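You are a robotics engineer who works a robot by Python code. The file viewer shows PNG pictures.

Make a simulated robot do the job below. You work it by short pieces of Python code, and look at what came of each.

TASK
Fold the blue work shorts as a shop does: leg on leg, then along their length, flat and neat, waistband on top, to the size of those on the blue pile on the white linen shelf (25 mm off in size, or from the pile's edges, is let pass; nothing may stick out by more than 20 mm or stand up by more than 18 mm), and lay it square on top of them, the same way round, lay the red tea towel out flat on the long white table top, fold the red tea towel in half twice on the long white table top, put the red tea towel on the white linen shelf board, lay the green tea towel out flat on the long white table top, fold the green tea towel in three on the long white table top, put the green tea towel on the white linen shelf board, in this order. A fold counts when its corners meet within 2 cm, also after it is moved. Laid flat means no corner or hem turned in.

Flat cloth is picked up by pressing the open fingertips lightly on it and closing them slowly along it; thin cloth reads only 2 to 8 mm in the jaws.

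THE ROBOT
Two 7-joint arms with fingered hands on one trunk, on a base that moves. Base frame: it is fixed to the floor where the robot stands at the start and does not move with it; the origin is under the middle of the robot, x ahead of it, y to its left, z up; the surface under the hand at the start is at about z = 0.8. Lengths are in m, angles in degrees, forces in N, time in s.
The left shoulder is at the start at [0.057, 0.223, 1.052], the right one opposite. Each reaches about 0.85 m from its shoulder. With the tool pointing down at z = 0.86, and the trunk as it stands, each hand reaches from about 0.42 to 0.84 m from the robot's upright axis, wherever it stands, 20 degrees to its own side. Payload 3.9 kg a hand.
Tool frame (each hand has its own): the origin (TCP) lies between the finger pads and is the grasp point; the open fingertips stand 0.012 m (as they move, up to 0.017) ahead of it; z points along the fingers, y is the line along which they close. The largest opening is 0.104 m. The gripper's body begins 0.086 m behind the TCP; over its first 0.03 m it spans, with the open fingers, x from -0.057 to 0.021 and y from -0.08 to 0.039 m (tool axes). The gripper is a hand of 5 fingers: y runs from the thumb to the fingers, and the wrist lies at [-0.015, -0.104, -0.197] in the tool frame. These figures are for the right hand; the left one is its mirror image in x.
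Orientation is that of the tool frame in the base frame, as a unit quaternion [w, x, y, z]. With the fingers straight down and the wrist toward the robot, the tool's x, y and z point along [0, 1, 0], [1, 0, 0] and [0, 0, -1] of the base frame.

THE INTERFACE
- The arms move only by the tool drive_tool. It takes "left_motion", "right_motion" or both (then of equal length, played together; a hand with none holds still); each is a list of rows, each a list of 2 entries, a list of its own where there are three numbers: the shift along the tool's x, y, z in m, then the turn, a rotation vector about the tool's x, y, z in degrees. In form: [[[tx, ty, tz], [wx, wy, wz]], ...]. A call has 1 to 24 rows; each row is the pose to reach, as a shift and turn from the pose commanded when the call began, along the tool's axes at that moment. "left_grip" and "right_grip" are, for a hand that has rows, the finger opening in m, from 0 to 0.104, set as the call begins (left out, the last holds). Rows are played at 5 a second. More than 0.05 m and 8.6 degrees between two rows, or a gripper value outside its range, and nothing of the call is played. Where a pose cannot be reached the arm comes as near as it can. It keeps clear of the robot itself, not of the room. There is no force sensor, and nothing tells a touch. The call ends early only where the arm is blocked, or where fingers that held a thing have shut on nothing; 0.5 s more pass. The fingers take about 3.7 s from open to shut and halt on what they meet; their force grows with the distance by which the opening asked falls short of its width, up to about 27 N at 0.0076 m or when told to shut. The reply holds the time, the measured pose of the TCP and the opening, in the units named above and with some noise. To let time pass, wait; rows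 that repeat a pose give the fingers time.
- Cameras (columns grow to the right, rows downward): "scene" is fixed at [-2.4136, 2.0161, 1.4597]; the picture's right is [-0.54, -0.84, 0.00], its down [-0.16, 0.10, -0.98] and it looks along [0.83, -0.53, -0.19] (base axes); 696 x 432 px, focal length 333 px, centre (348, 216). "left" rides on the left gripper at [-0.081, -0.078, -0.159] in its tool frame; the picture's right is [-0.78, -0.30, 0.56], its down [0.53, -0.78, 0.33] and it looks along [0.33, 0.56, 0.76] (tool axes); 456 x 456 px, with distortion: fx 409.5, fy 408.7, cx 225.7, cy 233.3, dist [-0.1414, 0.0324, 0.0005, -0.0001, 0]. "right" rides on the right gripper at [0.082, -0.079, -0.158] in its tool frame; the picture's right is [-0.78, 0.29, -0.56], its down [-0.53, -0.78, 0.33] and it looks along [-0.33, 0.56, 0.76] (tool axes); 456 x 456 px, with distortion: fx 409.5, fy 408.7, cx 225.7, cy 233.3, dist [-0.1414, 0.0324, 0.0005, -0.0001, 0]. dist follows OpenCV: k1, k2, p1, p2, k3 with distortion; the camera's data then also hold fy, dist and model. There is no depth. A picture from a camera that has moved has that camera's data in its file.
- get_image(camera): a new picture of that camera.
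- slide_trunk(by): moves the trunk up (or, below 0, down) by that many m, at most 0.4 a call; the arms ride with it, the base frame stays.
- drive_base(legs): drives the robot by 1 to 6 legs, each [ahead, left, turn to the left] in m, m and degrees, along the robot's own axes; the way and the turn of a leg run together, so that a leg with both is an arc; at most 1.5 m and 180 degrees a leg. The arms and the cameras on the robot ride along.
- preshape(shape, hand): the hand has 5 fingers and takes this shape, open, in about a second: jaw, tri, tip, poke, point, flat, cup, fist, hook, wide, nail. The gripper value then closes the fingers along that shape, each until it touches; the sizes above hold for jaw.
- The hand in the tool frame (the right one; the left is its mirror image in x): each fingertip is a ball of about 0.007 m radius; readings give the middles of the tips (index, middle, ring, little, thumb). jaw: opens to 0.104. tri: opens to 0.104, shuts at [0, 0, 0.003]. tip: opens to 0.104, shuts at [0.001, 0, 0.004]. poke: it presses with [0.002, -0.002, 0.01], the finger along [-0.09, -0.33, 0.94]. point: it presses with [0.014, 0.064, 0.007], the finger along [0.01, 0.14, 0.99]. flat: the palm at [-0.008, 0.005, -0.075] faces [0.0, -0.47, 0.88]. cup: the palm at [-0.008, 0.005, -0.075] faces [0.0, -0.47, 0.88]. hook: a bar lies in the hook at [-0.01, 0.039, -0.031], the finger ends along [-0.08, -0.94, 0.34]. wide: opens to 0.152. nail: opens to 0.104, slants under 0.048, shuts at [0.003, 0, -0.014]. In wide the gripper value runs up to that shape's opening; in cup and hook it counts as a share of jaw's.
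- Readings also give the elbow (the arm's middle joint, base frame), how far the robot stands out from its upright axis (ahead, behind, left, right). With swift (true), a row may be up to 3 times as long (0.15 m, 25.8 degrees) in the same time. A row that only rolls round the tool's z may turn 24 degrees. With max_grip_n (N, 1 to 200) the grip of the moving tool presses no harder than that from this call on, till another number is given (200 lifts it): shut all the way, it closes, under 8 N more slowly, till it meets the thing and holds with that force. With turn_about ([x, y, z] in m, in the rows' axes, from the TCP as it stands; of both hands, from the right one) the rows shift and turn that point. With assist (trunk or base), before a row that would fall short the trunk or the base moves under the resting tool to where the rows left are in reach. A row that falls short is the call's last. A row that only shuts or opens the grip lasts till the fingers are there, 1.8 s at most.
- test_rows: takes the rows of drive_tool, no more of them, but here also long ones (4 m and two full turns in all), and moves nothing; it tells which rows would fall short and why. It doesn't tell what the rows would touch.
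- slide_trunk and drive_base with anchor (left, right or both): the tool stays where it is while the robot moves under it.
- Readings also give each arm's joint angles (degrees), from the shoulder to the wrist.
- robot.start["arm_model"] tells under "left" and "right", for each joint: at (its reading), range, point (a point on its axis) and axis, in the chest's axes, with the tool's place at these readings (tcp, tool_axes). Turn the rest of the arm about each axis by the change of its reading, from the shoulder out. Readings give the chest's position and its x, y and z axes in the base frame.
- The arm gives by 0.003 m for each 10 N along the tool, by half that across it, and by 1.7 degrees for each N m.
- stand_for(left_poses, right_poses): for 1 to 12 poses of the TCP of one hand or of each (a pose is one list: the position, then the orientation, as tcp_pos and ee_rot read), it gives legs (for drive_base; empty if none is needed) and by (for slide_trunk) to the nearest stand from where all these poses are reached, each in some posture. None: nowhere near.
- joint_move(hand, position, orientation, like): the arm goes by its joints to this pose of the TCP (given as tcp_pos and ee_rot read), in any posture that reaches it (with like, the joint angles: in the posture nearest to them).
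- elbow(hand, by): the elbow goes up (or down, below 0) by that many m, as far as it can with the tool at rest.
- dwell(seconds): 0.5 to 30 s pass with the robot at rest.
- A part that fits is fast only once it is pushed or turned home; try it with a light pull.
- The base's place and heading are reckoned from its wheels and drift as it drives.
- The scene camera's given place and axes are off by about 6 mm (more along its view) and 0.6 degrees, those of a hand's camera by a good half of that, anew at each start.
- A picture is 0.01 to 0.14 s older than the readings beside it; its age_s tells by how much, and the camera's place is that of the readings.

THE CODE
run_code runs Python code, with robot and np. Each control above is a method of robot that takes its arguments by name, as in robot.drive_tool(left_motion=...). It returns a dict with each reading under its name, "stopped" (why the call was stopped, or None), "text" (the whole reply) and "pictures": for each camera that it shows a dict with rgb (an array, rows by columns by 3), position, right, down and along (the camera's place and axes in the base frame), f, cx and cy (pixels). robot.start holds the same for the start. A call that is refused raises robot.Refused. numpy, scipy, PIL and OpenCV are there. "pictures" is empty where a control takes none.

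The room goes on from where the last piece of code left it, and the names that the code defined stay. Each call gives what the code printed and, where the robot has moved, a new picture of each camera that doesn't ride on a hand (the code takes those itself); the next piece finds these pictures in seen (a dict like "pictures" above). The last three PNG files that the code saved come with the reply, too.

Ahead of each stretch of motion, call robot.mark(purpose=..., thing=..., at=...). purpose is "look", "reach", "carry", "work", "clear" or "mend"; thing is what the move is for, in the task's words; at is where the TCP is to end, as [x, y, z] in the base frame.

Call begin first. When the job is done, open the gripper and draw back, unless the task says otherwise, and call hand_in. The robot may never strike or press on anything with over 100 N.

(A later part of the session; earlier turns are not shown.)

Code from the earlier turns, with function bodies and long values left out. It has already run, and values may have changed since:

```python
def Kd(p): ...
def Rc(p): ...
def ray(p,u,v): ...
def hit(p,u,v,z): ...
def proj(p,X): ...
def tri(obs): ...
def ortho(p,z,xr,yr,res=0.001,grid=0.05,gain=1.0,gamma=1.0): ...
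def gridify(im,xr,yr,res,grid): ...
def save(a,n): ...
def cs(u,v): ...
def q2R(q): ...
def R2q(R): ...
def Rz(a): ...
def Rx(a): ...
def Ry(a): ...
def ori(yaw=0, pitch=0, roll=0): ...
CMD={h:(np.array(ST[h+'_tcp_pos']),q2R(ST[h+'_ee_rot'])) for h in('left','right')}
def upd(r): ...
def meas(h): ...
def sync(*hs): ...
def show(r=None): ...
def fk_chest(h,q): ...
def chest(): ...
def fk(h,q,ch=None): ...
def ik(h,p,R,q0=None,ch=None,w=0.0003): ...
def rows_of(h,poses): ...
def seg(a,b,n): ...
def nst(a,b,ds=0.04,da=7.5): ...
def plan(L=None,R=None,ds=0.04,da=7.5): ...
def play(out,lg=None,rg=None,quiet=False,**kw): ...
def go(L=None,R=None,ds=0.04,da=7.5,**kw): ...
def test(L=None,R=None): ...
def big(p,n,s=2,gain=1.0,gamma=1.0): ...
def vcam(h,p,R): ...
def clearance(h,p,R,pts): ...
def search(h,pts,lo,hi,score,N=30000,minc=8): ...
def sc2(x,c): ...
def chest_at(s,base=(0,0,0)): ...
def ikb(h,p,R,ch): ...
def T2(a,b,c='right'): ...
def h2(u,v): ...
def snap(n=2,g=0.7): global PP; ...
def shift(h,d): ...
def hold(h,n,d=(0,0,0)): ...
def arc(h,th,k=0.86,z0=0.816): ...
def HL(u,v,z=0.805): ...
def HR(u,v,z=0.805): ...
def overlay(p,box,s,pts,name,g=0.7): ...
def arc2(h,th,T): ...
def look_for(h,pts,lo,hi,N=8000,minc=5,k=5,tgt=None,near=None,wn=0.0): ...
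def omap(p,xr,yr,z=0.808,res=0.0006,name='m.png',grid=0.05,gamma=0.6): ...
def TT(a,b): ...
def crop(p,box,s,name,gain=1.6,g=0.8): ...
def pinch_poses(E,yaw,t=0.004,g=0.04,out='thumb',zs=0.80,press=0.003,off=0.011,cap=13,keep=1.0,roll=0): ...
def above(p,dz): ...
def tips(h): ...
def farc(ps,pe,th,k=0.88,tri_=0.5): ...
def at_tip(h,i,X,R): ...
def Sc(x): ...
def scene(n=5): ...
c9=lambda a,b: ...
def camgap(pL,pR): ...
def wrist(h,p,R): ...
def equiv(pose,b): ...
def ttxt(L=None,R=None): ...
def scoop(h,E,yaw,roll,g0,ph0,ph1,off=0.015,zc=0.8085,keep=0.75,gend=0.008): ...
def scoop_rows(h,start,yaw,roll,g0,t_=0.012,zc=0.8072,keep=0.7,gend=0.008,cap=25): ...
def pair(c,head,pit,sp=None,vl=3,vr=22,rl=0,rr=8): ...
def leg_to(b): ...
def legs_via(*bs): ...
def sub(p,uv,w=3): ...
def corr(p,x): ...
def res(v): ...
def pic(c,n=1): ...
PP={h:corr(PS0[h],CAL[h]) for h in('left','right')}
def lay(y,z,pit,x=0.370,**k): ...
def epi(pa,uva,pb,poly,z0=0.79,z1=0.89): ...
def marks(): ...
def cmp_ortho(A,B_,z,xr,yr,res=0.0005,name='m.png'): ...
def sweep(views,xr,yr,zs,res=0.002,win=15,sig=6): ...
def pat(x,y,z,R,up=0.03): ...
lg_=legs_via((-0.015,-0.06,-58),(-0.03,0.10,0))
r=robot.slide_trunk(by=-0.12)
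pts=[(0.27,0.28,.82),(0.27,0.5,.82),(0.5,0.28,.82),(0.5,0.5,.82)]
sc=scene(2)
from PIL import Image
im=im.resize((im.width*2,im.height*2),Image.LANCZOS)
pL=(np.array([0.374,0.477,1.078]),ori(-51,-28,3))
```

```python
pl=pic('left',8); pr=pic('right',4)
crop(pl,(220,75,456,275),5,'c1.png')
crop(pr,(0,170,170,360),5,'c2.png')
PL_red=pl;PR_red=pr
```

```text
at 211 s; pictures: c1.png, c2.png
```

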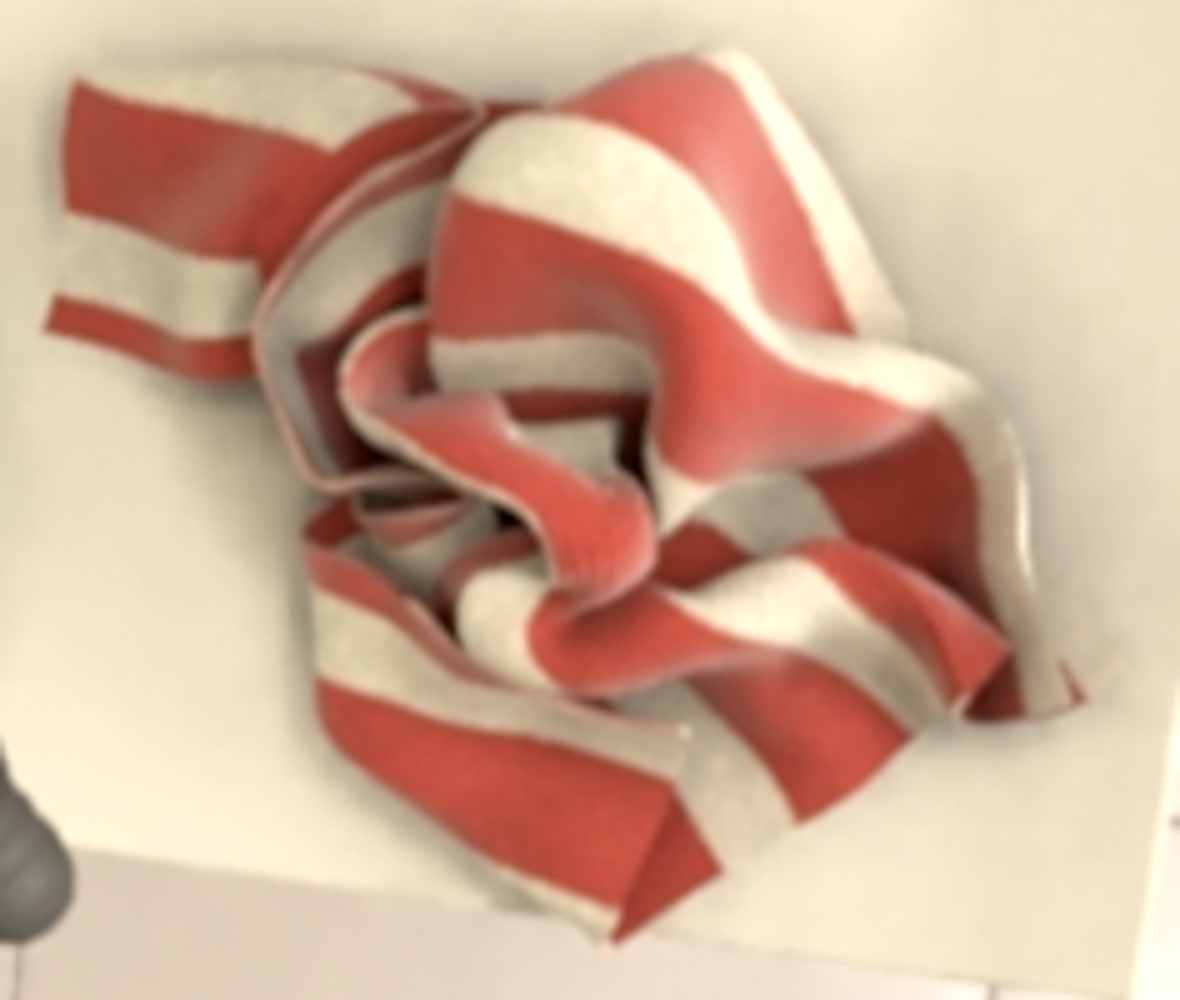

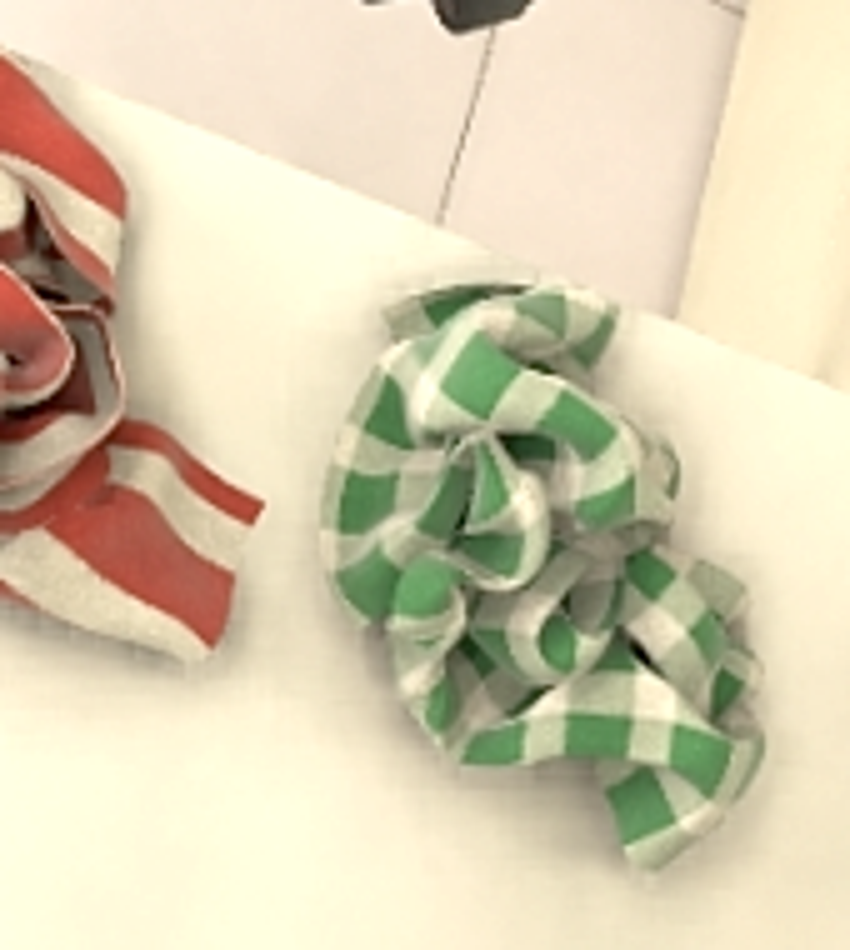

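```python
pts=[(0.338,0.451,0.82),(0.485,0.371,0.805),(0.35,0.495,0.81),(0.27,0.44,0.81),(0.33,0.32,0.81),(0.38,0.39,0.85)]
for x in [(0.42,0.17,1.0,90,0,0),(0.42,0.2,0.98,90,-10,0),(0.42,0.22,0.96,95,-5,0),(0.40,0.2,0.98,80,-5,0),(0.40,0.22,0.97,90,-5,0),(0.43,0.24,0.97,100,-10,0)]:
    p=np.array(x[:3]);R=ori(*x[3:])
    print(x,round(clearance('right',p,R,np.array(pts))),vcam('right',p,R)['position'].round(2),ik('right',p,R))
for yaw in (60,75,90,105):
    print('R',yaw,ik('right',np.array([0.465,0.36,0.812]),ori(yaw,-5)))
for yaw in (-105,-90,-60,-15,30,60,75):
    print('L',yaw,ik('left',np.array([0.35,0.46,0.82]),ori(yaw,0)))
print([ (j['range']) for j in robot.start['arm_model']['left']['joints']] if 'joints' in robot.start['arm_model']['left'] else robot.start['arm_model']['left'])
```

```text
(0.42, 0.17, 1.0, 90, 0, 0) 0 [0.34 0.09 1.16] (array([ 71.,   7., -49.,  89.,  77., -90., -21.]), 0.0, 0.0)
(0.42, 0.2, 0.98, 90, -10, 0) 0 [0.34 0.15 1.15] (array([ 76.,   0., -57.,  80.,  75., -92., -19.]), 0.0, 0.0)
(0.42, 0.22, 0.96, 95, -5, 0) 0 [0.34 0.15 1.12] (array([ 73.,  -1., -56.,  78.,  75., -88., -27.]), 0.0, 0.0)
(0.4, 0.2, 0.98, 80, -5, 0) 0 [0.31 0.15 1.14] (array([ 73.,   4., -57.,  92.,  70., -88.,  -5.]), 0.0, 0.0)
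(0.4, 0.22, 0.97, 90, -5, 0) 0 [0.32 0.15 1.13] (array([ 73.,   1., -57.,  86.,  74., -88., -17.]), 0.0, 0.0)
(0.43, 0.24, 0.97, 100, -10, 0) 0 [0.36 0.18 1.14] (array([ 78.,  -8., -57.,  67.,  76., -91., -33.]), 0.0, 0.0)
R 60 (array([ 76., -21., -90.,  44.,  71., -50.,   7.]), 0.0041, 1.1)
R 75 (array([ 77., -21., -90.,  40.,  85., -49., -17.]), 0.0077, 2.1)
R 90 (array([ 77., -21., -90.,  37.,  96., -51., -39.]), 0.0143, 4.0)
R 105 (array([ 78., -21., -90.,  35., 104., -55., -58.]), 0.0229, 6.6)
L -105 (array([  84.,   74., -101.,   91.,  126.,  -72., -100.]), 0.0, 0.0)
L -90 (array([  86.,   79., -105.,   96.,  126.,  -62.,  -89.]), 0.0, 0.0)
L -60 (array([  94.,   87., -114.,  107.,  116.,  -41.,  -58.]), 0.0, 0.0)
L -15 (array([  99.,   92., -122.,  124.,   52.,  -35.,   35.]), 0.0, 0.0)
L 30 (array([  84.,   81., -110.,  132.,   29.,  -71.,   99.]), 0.0, 0.0)
L 60 (array([  80.,   71., -103.,  128.,   39.,  -94.,  125.]), 0.0, 0.0)
L 75 (array([  80.,   66., -101.,  124.,   47., -102.,  138.]), 0.0, 0.0)
{'at': [156.88, 21.9, -97.98, 50.25, 104.79, -101.87, 28.61], 'range': [[-66.0, 170.0], [-23.0, 147.0], [-147.0, 147.0], [2.0, 144.0], [-164.0, 164.0], [-115.0, 115.0], [-172.0, 172.0]], 'point': [[0.0386, 0.1534, 0.0005], [0.0386, 0.2229, 0.0005], [0.0743, 0.2596, 0.0844], [0.163, 0.3267, 0.2859], [0.2079, 0.2989, 0.3695], [0.2987, 0.2027, 0.5269], [0.3386, 0.2027, 0.489]], 'axis': [[0.0, -1.0, -0.0001], [-0.9202, -0.0001, 0.3915], [-0.3633, -0.3729, -0.8538], [0.891, 0.1288, -0.4354], [-0.4417, 0.468, -0.7655], [-0.3291, -0.8782, -0.3471], [-0.726, 0.0003, 0.6877]], 'slides': [False, False, False, False, False, False, False], 'tcp': [0.4344, 0.1876, 0.3497], 'tool_axes': [[-0.0002, 1.0, -0.0006], [0.9861, 0.0003, 0.1659], [0.1659, -0.0006, -0.9861]]}
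at 211 s; pictures: none, as the robot has not moved
```

```python
for x in [(0.42,0.17,1.0,90,0,0),(0.36,0.17,1.0,90,0,0),(0.36,0.2,1.0,100,0,0),(0.36,0.2,1.0,90,0,15),(0.40,0.2,1.0,90,0,-15),(0.38,0.2,1.0,105,-5,0)]:
    p=np.array(x[:3]);R=ori(*x[3:]);vc=vcam('right',p,R)
    print(x,[np.round(proj(vc,np.array(q))).ravel().astype(int).tolist() for q in pts],vc['position'].round(2),ik('right',p,R)[1:])
```

```text
(0.42, 0.17, 1.0, 90, 0, 0) [[155, 87], [227, 214], [174, 78], [97, 61], [90, 165], [177, 128]] [0.34 0.09 1.16] (0.0, 0.0)
(0.36, 0.17, 1.0, 90, 0, 0) [[197, 119], [265, 241], [212, 108], [142, 93], [142, 199], [223, 162]] [0.28 0.09 1.16] (0.0, 0.0)
(0.36, 0.2, 1.0, 100, 0, 0) [[218, 157], [272, 291], [236, 148], [166, 125], [149, 231], [237, 204]] [0.29 0.11 1.16] (0.0, 0.0)
(0.36, 0.2, 1.0, 90, 0, 15) [[220, 159], [311, 273], [237, 144], [162, 144], [171, 249], [248, 199]] [0.32 0.12 1.17] (0.0, 0.0)
(0.4, 0.2, 1.0, 90, 0, -15) [[133, 76], [188, 223], [152, 67], [75, 35], [56, 158], [155, 131]] [0.28 0.12 1.13] (0.0, 0.0)
(0.38, 0.2, 1.0, 105, -5, 0) [[235, 139], [276, 280], [255, 133], [186, 103], [155, 205], [247, 187]] [0.32 0.12 1.16] (0.0, 0.0)
at 211 s; pictures: none, as the robot has not moved
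```

```python
x=(0.43,0.19,0.99,86,-3,-6);pR=(np.array(x[:3]),ori(*x[3:]));vc=vcam('right',*pR)
print([np.round(proj(vc,np.array(q))).ravel().astype(int).tolist() for q in pts],clearance('right',*pR,np.array(pts)))
print(ttxt(None,[pR]))
robot.mark(purpose='reach',thing='red tea towel',at=list(x[:3]))
go(None,[pR],rg=0.04,ds=0.045)
snap(6)
crop(PP['right'],(30,20,260,260),5,'c2.png',gain=1.3)
crop(PP['left'],(220,75,456,275),5,'c1.png',gain=1.4)
```

```text
[[128, 50], [204, 193], [149, 39], [63, 18], [55, 140], [152, 100]] 16.778297
every row is in reach
t 213.0 stop None base [-0.0266, 0.0929, -0.8] chest [-0.0355, 0.0979, 1.1477] trunk [-0.263, 0.129]
  left [0.3749 0.4773 1.0774] err [ 0.0009  0.0003 -0.0006] 0.2 gap 0.0495 q [122.2, 70.0, -97.0, 100.7, 104.0, -98.3, -19.4]
  right [0.4306 0.1892 0.9889] err [ 0.0006 -0.0008 -0.0011] 0.4 gap 0.0405 q [86.9, 12.0, -72.9, 89.6, 84.8, -71.4, -13.4]
at 213 s; pictures: scene, h.png, c2.png, c1.png
```

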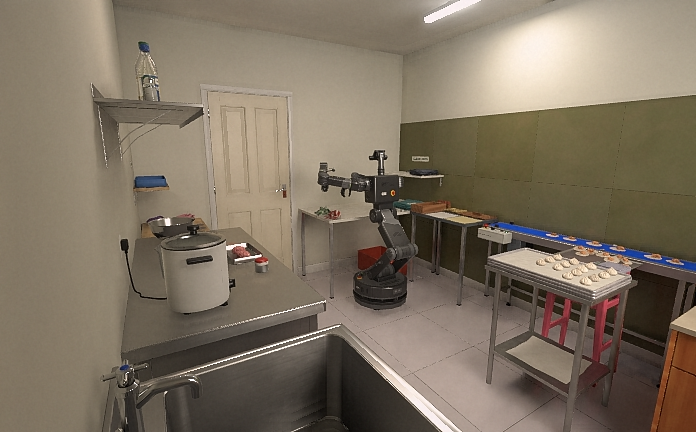

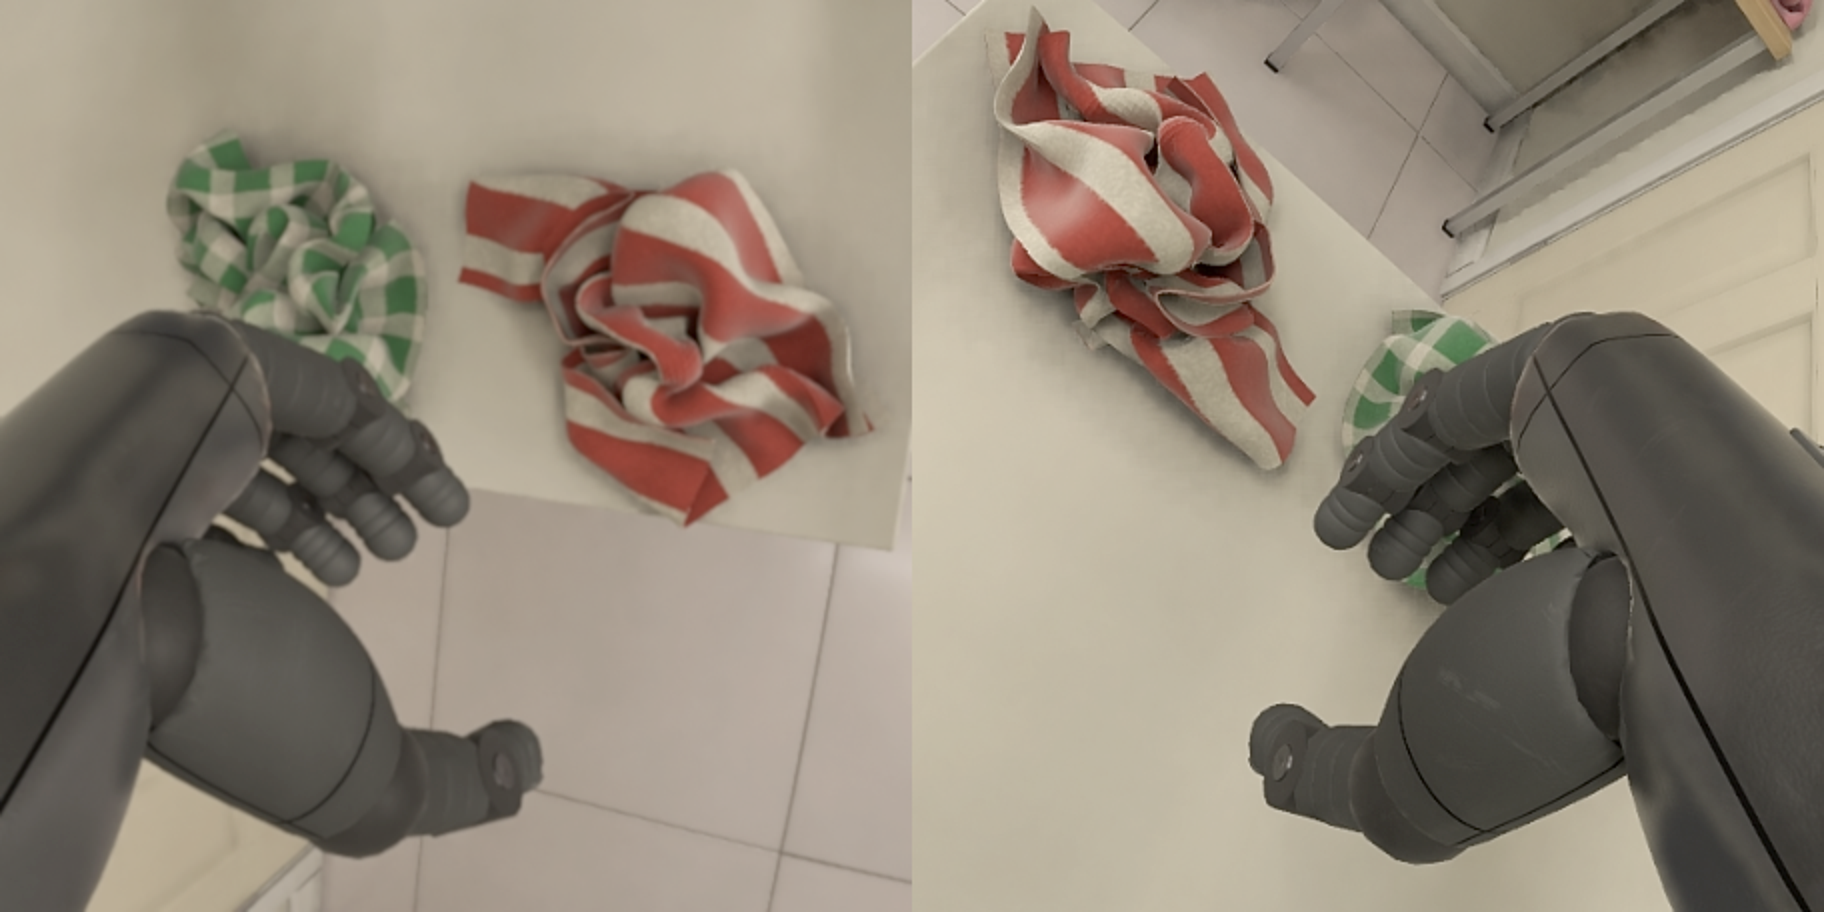

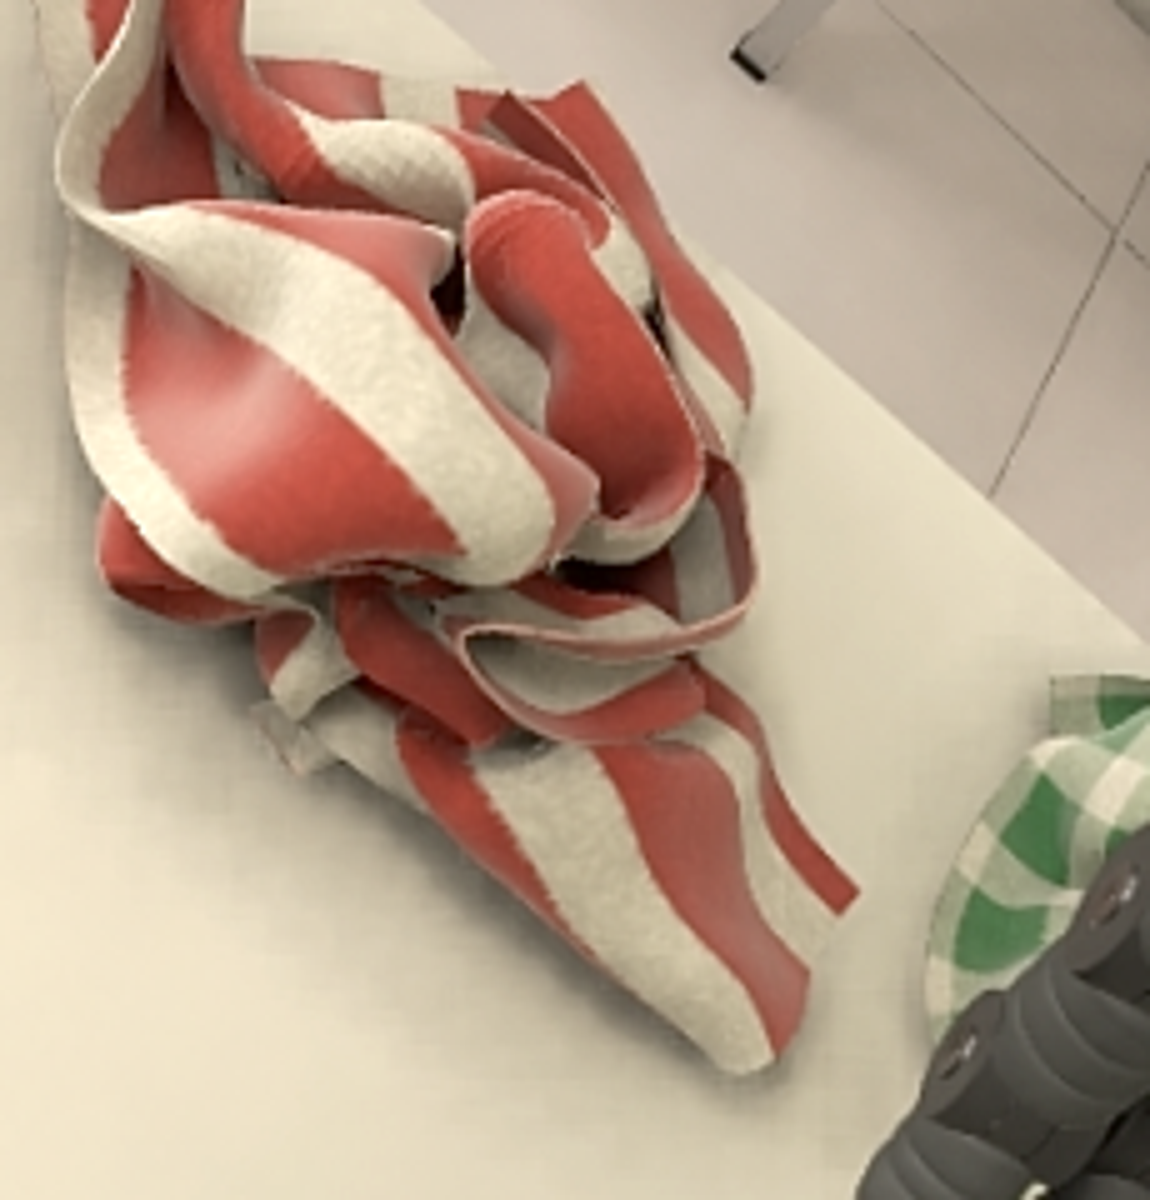

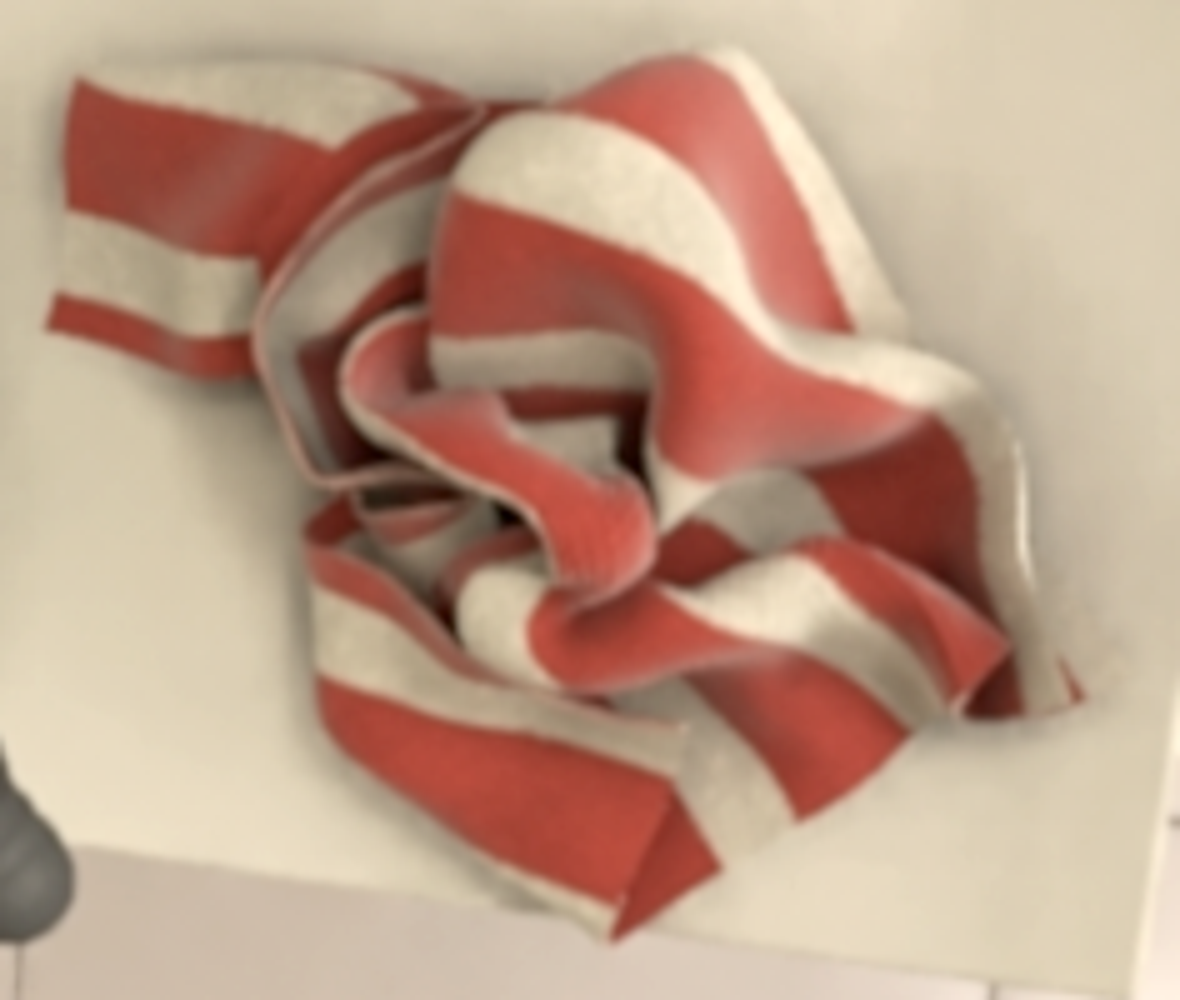

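```python
def TC(a,b,oL=(220,75),oR=(30,20),s=5):
    uL=(oL[0]+a[0]/s,oL[1]+a[1]/s);uR=(oR[0]+b[0]/s,oR[1]+b[1]/s)
    return TT((uL[0]*2,uL[1]*2),(912+uR[0]*2,uR[1]*2))
for nm,a,b in [('B',(47,328),(860,892)),('B1',(57,295),(838,915)),('B2',(66,210),(810,970)),('B3',(78,78),(775,1058)),('A',(685,725),(510,92)),('A2',(685,725),(485,125)),('A1',(672,785),(553,100)),('A1b',(672,785),(510,92)),('fold',(612,942),(585,80)),('low1',(722,870),(457,90)),('low2',(800,820),(378,72)),('Aback',(320,680),(750,410)),('Aback2',(308,545),(722,455)),('loop',(480,110),(462,630))]:
    print(nm,TC(a,b))
crop(PP['right'],(105,20,195,120),10,'c2.png',gain=1.4)
crop(PP['left'],(270,170,400,275),9,'c1.png',gain=1.4)
```

```text
B (array([0.4933, 0.3687, 0.7981]), [0.0027, 0.0027])
B1 (array([0.4911, 0.3609, 0.7974]), [0.0023, 0.0023])
B2 (array([0.4875, 0.3419, 0.8027]), [0.0021, 0.0021])
B3 (array([0.4823, 0.3138, 0.813 ]), [0.0025, 0.0025])
A (array([0.339 , 0.4485, 0.8388]), [0.0031, 0.0031])
A2 (array([0.3395, 0.4493, 0.8267]), [0.0027, 0.0027])
A1 (array([0.344 , 0.4611, 0.8324]), [0.006, 0.006])
A1b (array([0.3404, 0.4616, 0.8265]), [0.002, 0.002])
fold (array([0.3519, 0.4978, 0.8094]), [0.0024, 0.0024])
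low1 (array([0.3313, 0.4817, 0.798 ]), [0.0026, 0.0026])
low2 (array([0.3162, 0.4693, 0.7997]), [0.0026, 0.0026])
Aback (array([0.419 , 0.4464, 0.8128]), [0.0028, 0.0028])
Aback2 (array([0.4167, 0.4173, 0.8281]), [0.0001, 0.0001])
loop (array([0.3836, 0.3313, 0.8468]), [0.0017, 0.0017])
at 213 s; pictures: c2.png, c1.png
```

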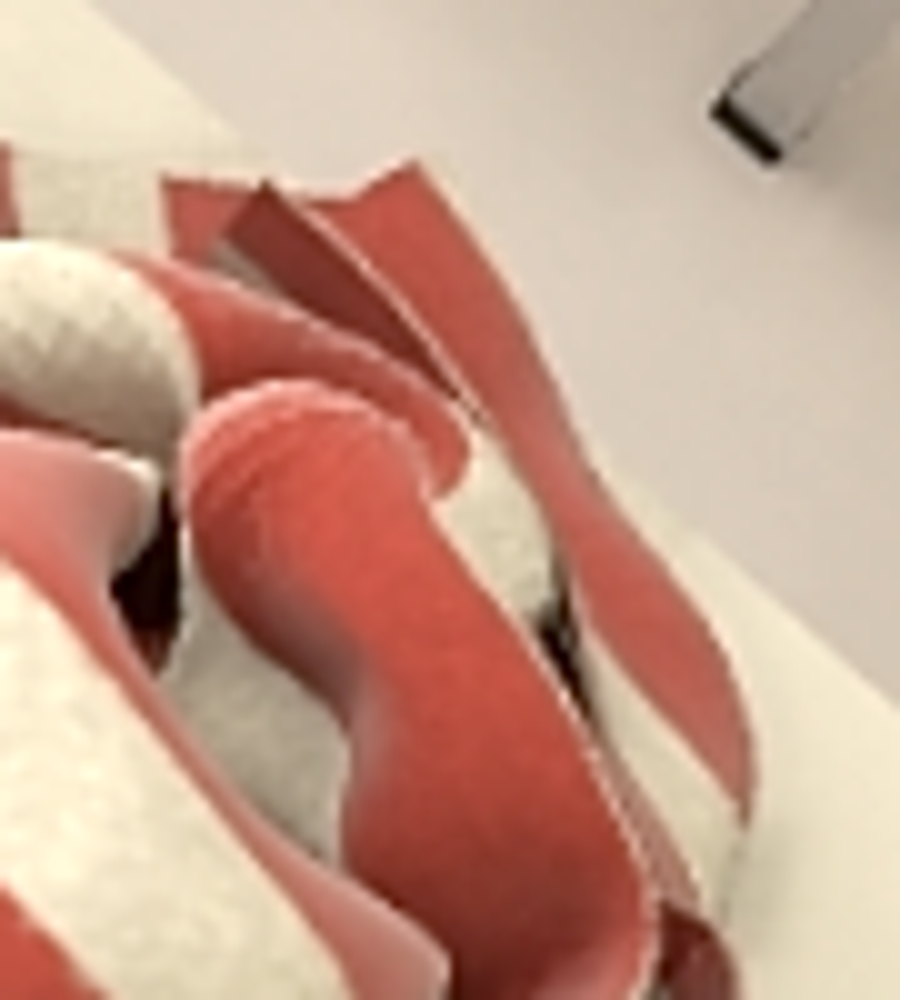

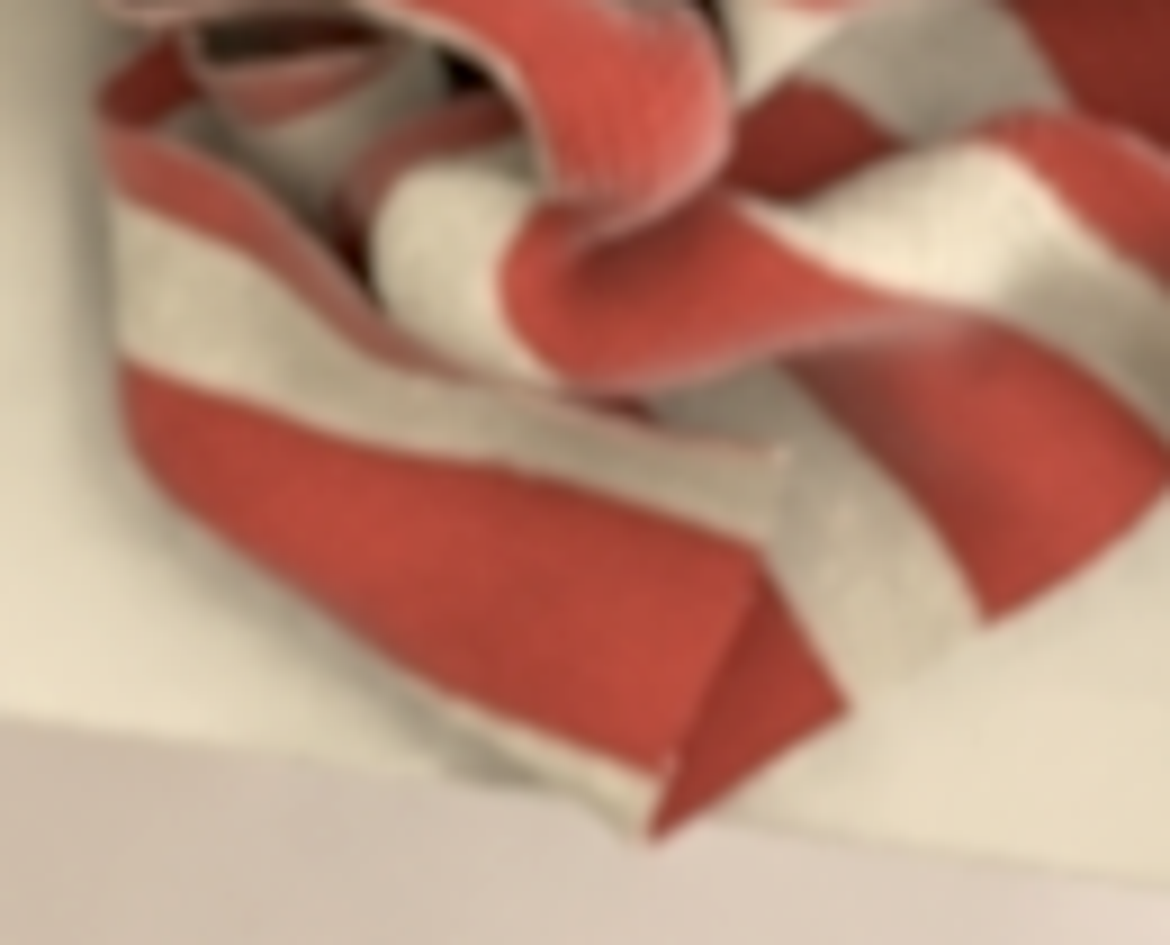

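```python
def TC2(a,b): 
    uL=(270+a[0]/9,170+a[1]/9);uR=(105+b[0]/10,20+b[1]/10)
    return TT((uL[0]*2,uL[1]*2),(912+uR[0]*2,uR[1]*2))
def toL(a): return (270+a[0]/9-.5,170+a[1]/9-.5)
def toR(b): return (105+b[0]/10-.5,20+b[1]/10-.5)
# side hem of the flap in the right picture
hem=[np.array(toR(b)) for b in [(268,185),(340,260),(420,345),(490,425),(560,560),(600,740),(660,880)]]
for a in [(785,455),(700,440),(640,425),(560,400),(450,368),(380,320),(300,235),(220,160)]:
    print('hem',a,epi(PP['left'],toL(a),PP['right'],hem))
b1=[np.array(toR(b)) for b in [(465,410),(472,450),(460,480),(432,500)]]
for a in [(565,385),(520,340),(500,290),(520,230)]:
    print('lobe rw',a,epi(PP['left'],toL(a),PP['right'],b1))
b2=[np.array(toR(b)) for b in [(110,252),(160,285),(190,340),(200,400)]]
for a in [(745,205),(800,250),(870,285),(950,305)]:
    print('lobe wr',a,epi(PP['left'],toL(a),PP['right'],b2))
b3=[np.array(toR(b)) for b in [(130,252),(250,295),(360,345),(460,405)]]
for a in [(600,392),(680,385),(760,355),(850,325)]:
    print('lobe sil',a,epi(PP['left'],toL(a),PP['right'],b3))
b4=[np.array(toR(b)) for b in [(310,203),(400,320),(490,430),(560,560),(600,650),(680,740),(745,810)]]
for a in [(755,548),(650,505),(550,478),(400,450),(250,405),(130,365)]:
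    print('flap rw',a,epi(PP['left'],toL(a),PP['right'],b4))
```

```text
hem (785, 455) (array([0.336 , 0.4487, 0.8375]), 6.0)
hem (700, 440) (array([0.3451, 0.4477, 0.839 ]), 0.0)
hem (640, 425) (array([0.3516, 0.4466, 0.839 ]), 0.0)
hem (560, 400) (array([0.3604, 0.4445, 0.8395]), 0.2)
hem (450, 368) (array([0.3729, 0.4419, 0.8385]), 0.0)
hem (380, 320) (array([0.3812, 0.4372, 0.838 ]), 0.1)
hem (300, 235) (array([0.3911, 0.4283, 0.8365]), 0.1)
hem (220, 160) (array([0.4017, 0.4203, 0.833 ]), 0.1)
lobe rw (565, 385) (array([0.3606, 0.4431, 0.835 ]), 9.4)
lobe rw (520, 340) (array([0.365 , 0.4382, 0.841 ]), 4.2)
lobe rw (500, 290) (array([0.3667, 0.4327, 0.847 ]), 1.8)
lobe rw (520, 230) (array([0.3641, 0.426 , 0.853 ]), 3.9)
lobe wr (745, 205) (array([0.3418, 0.422 , 0.8435]), 0.1)
lobe wr (800, 250) (array([0.3359, 0.4265, 0.8405]), 0.1)
lobe wr (870, 285) (array([0.3286, 0.4298, 0.836 ]), 5.4)
lobe wr (950, 305) (array([0.3202, 0.4315, 0.8325]), 14.6)
lobe sil (600, 392) (array([0.3568, 0.4436, 0.8345]), 0.2)
lobe sil (680, 385) (array([0.3483, 0.4423, 0.8325]), 0.0)
lobe sil (760, 355) (array([0.3399, 0.4383, 0.8325]), 0.0)
lobe sil (850, 325) (array([0.3305, 0.4344, 0.833 ]), 4.8)
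flap rw (755, 548) (array([0.3392, 0.46  , 0.8285]), 7.3)
flap rw (650, 505) (array([0.3507, 0.4558, 0.832 ]), 0.1)
flap rw (550, 478) (array([0.3621, 0.4539, 0.8305]), 0.1)
flap rw (400, 450) (array([0.3803, 0.4525, 0.8245]), 0.0)
flap rw (250, 405) (array([0.4001, 0.4492, 0.816 ]), 0.1)
flap rw (130, 365) (array([0.4151, 0.4455, 0.816 ]), 0.1)
at 213 s; pictures: none, as the robot has not moved
```

```python
gA=(np.array([0.352,0.455,0.83]),ori(72,0));gB=(np.array([0.474,0.365,0.812]),ori(85,-6))
for b in [(-0.03,0.2,0),(-0.03,0.2,15),(-0.05,0.25,10),(-0.08,0.25,10),(-0.05,0.3,0),(-0.03,0.15,20),(-0.03,0.093,25)]:
    a=equiv(gA,b);c=equiv(gB,b)
    print(b,ik('left',*a),ik('right',*c))
    print('    ',ttxt([above(a,0.1),a],None)[:100],'|',ttxt(None,[above(c,0.1),c])[:100])
```

```text
(-0.03, 0.2, 0) (array([  81.,   46., -100.,  123.,   54., -112.,  150.]), 0.0, 0.0) (array([ 73.,  -6., -79.,  53.,  82., -61., -32.]), 0.0, 0.0)
     every row is in reach | every row is in reach
(-0.03, 0.2, 15) (array([  85.,   27., -103.,  111.,   54., -107.,  142.]), 0.0, 0.0) (array([ 72.,  17., -79.,  74.,  78., -59., -17.]), 0.0, 0.0)
     every row is in reach | every row is in reach
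(-0.05, 0.25, 10) (array([  83.,   24., -100.,  108.,   56., -112.,  146.]), 0.0, 0.0) (array([ 72.,  16., -78.,  70.,  82., -60., -26.]), 0.0, 0.0)
     every row is in reach | every row is in reach
(-0.08, 0.25, 10) (array([  88.,   21., -104.,  102.,   60., -105.,  144.]), 0.0, 0.0) (array([ 73.,  13., -76.,  61.,  85., -61., -34.]), 0.0, 0.0)
     left hand would fall short: row 1, 2 (row 1: the arm would meet the other arm; short by 0.037 m and  | every row is in reach
(-0.05, 0.3, 0) (array([  85.,   26., -103.,  112.,   63., -113.,  159.]), 0.0, 0.0) (array([ 72.,   9., -77.,  64.,  85., -63., -36.]), 0.0, 0.0)
     every row is in reach | every row is in reach
(-0.03, 0.15, 20) (array([  81.,   30.,  -97.,  108.,   48., -106.,  130.]), 0.0, 0.0) (array([ 73.,  15., -79.,  70.,  76., -58., -13.]), 0.0, 0.0)
     left hand would fall short: row 1, 2 (row 1: the arm would meet the other arm; short by 0.015 m and  | every row is in reach
(-0.03, 0.093, 25) (array([  86.,   31., -102.,  103.,   48.,  -97.,  123.]), 0.0, 0.0) (array([ 74.,  12., -79.,  64.,  76., -57., -11.]), 0.0, 0.0)
     left hand would fall short: row 1, 2 (row 1: the arm would meet the other arm; short by 0.026 m and  | every row is in reach
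at 213 s; pictures: scene
```

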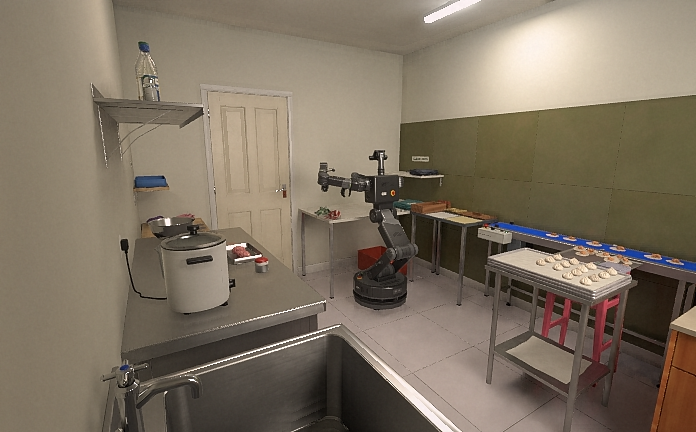

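```python
gA=(np.array([0.355,0.459,0.830]),ori(74,0))
mid=(np.array([0.365,0.475,0.99]),ori(10,-12,0))
print(ttxt([mid,above(gA,0.055),gA],None))
robot.mark(purpose='reach',thing='red tea towel',at=gA[0].tolist())
P0=dict(PP)
go([mid,above(gA,0.055)],None,da=8.3,lg=0.03)
snap(4); print(tips('left'))
```

```text
every row is in reach
t 216.6 stop None base [-0.0265, 0.0929, -0.8] chest [-0.0352, 0.0975, 1.1478] trunk [-0.263, 0.129]
  left [0.3559 0.4589 0.8844] err [ 0.0009 -0.0001 -0.0006] 0.2 gap 0.0295 q [99.3, 67.2, -110.1, 127.8, 56.8, -104.0, 135.8]
  right [0.4308 0.1891 0.9891] err [ 0.0008 -0.0009 -0.0009] 0.4 gap 0.0405 q [87.0, 12.0, -72.9, 89.6, 84.8, -71.4, -13.3]
[[0.3678 0.4783 0.8811]
 [0.3508 0.4833 0.8798]
 [0.3352 0.4878 0.8851]
 [0.3212 0.4947 0.8968]
 [0.3494 0.4368 0.8812]]
at 217 s; pictures: scene, h.png
```

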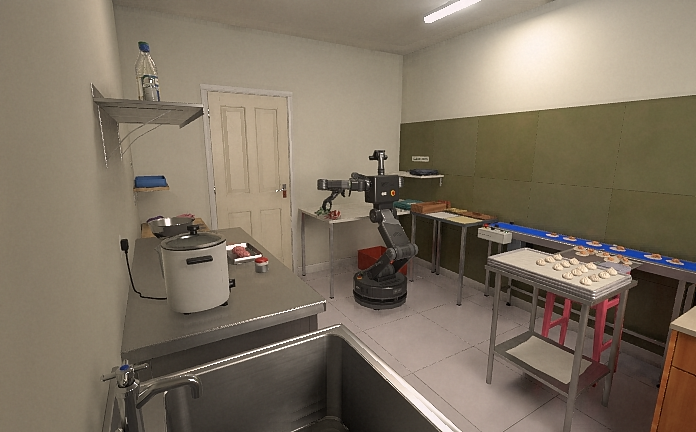

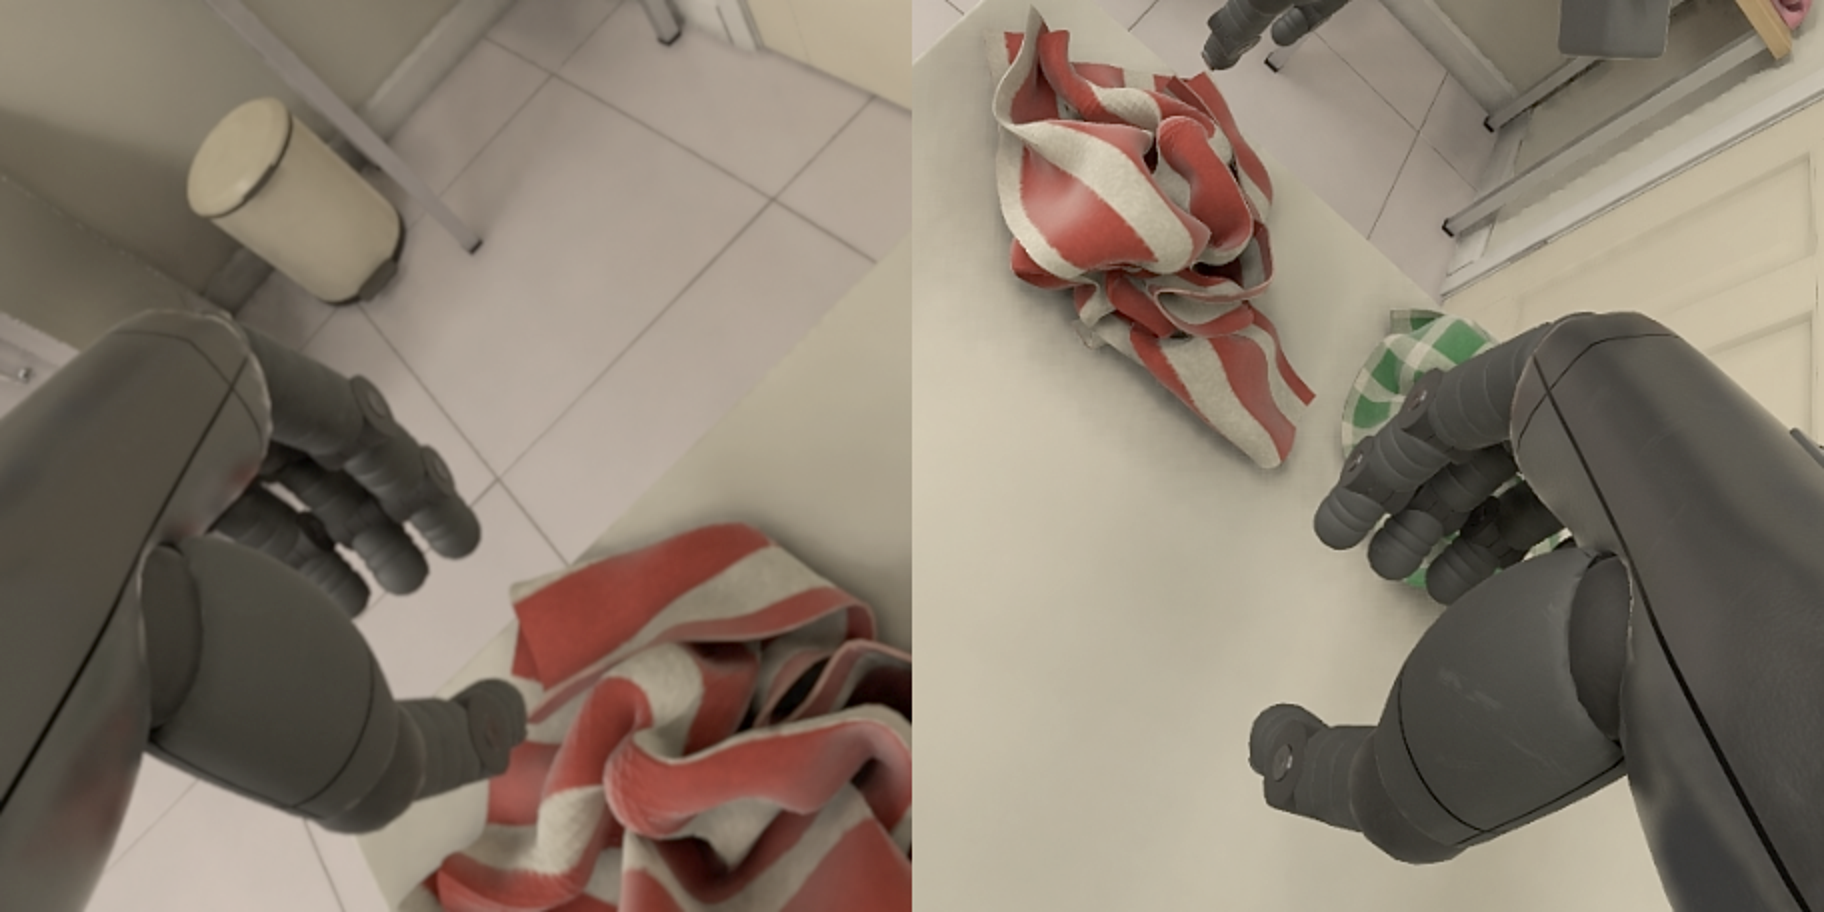

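```python
crop(PP['left'],(220,250,400,430),6,'c1.png',gain=1.4)
def show_pts(p,X,box,s,name):
    from PIL import ImageDraw
    im=Image.open(name);d=ImageDraw.Draw(im)
    for q in proj(p,np.array(X)):
        if np.isnan(q).any():continue
        a=(q[0]+.5-box[0])*s;b=(q[1]+.5-box[1])*s;d.ellipse((a-4,b-4,a+4,b+4),outline=(0,255,255))
    im.save(name)
X,e=tri([(P0['left'],*toL((785,455))),(PP['left'],*h2(530,720))]);print('A',X.round(4),e)
X,e=tri([(P0['left'],*toL((650,842))),(PP['left'],*h2(514,603))]);print('fold',X.round(4),e)
X,e=tri([(P0['left'],*toL((850,710))),(PP['left'],*h2(512,672))]);print('low1',X.round(4),e)
X,e=tri([(P0['left'],*toL((755,548))),(PP['left'],*h2(546,690))]);print('A1',X.round(4),e)
show_pts(PP['left'],[(0.3494,0.4368,z) for z in (0.881,0.86,0.85,0.84,0.83)]+[(0.339,0.4485,0.841)],(220,250),6,'c1.png')
```

```text
A [0.3364 0.449  0.8301] [0.0003, 0.0003]
fold [0.3485 0.4966 0.8032] [0.0029, 0.0029]
low1 [0.3289 0.4812 0.7949] [0.0004, 0.0004]
A1 [0.34   0.4609 0.8112] [0.0009, 0.0009]
at 217 s; pictures: c1.png
```

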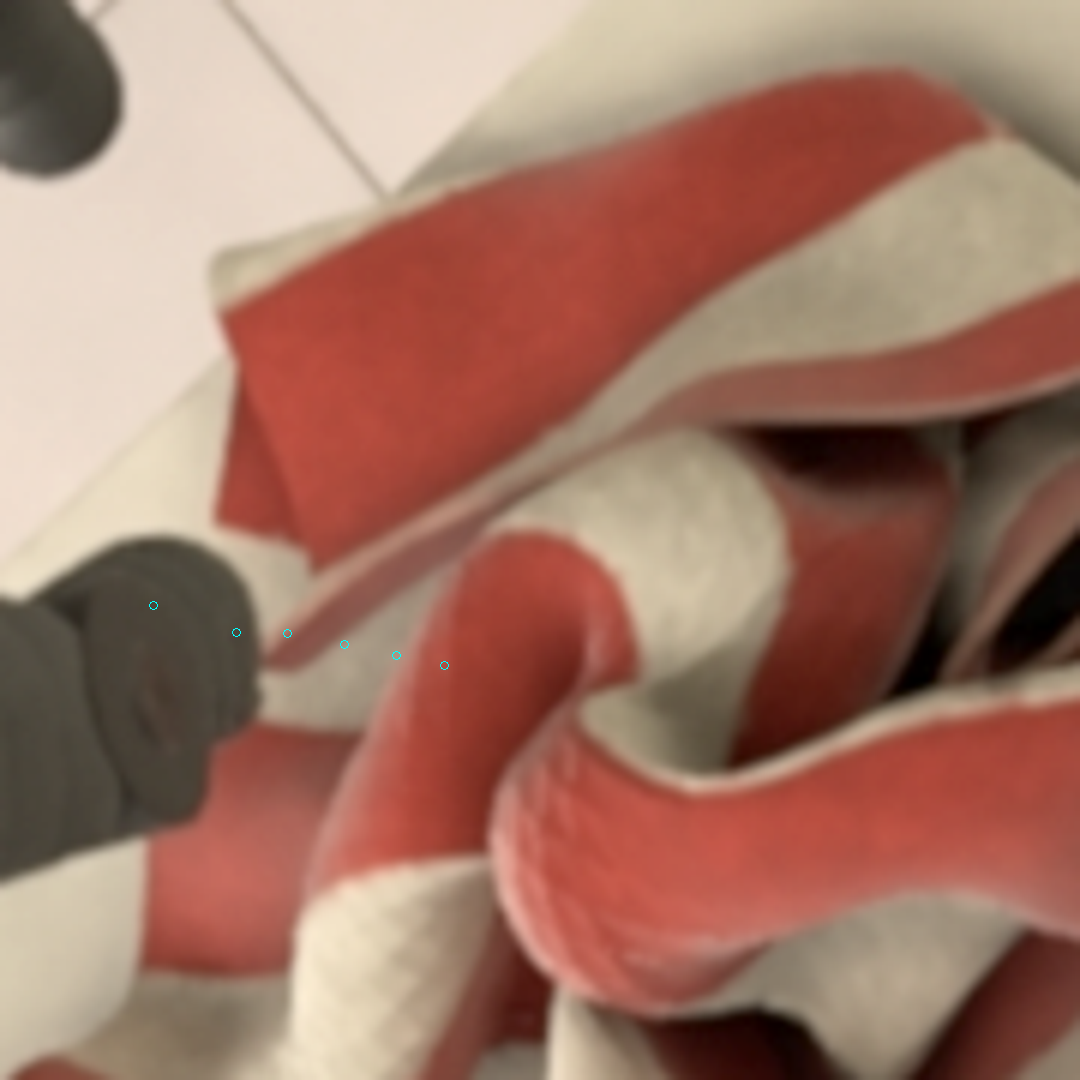

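```python
R_=ori(74,0);hd=np.array([np.cos(np.radians(74)),np.sin(np.radians(74)),0])
a=np.array([0.3530,0.4595,0.8275])
go([(a+[0,0,0.02],R_),(a,R_)],None,ds=[0.025,0.012],quiet=True)
snap(1);Image.open('h.png').save('h0.png')
play({'left':seg(CMD['left'],(a-0.009*hd,R_),5)+[(a-0.009*hd,R_)]*2},lg=0.0,max_grip_n=15)
snap(2)
```

```text
t 219.8 stop None base [-0.0265, 0.0929, -0.8] chest [-0.0351, 0.0975, 1.1471] trunk [-0.263, 0.129]
  left [0.3513 0.451  0.8266] err [ 0.0008  0.0002 -0.0009] 0.0 gap 0.0 q [93.2, 63.6, -115.2, 125.4, 51.1, -98.7, 142.0]
  right [0.4309 0.1891 0.9891] err [ 0.0009 -0.0009 -0.0009] 0.3 gap 0.0405 q [87.0, 11.9, -72.9, 89.6, 84.8, -71.5, -13.3]
at 222 s; pictures: scene, h0.png, h.png
```

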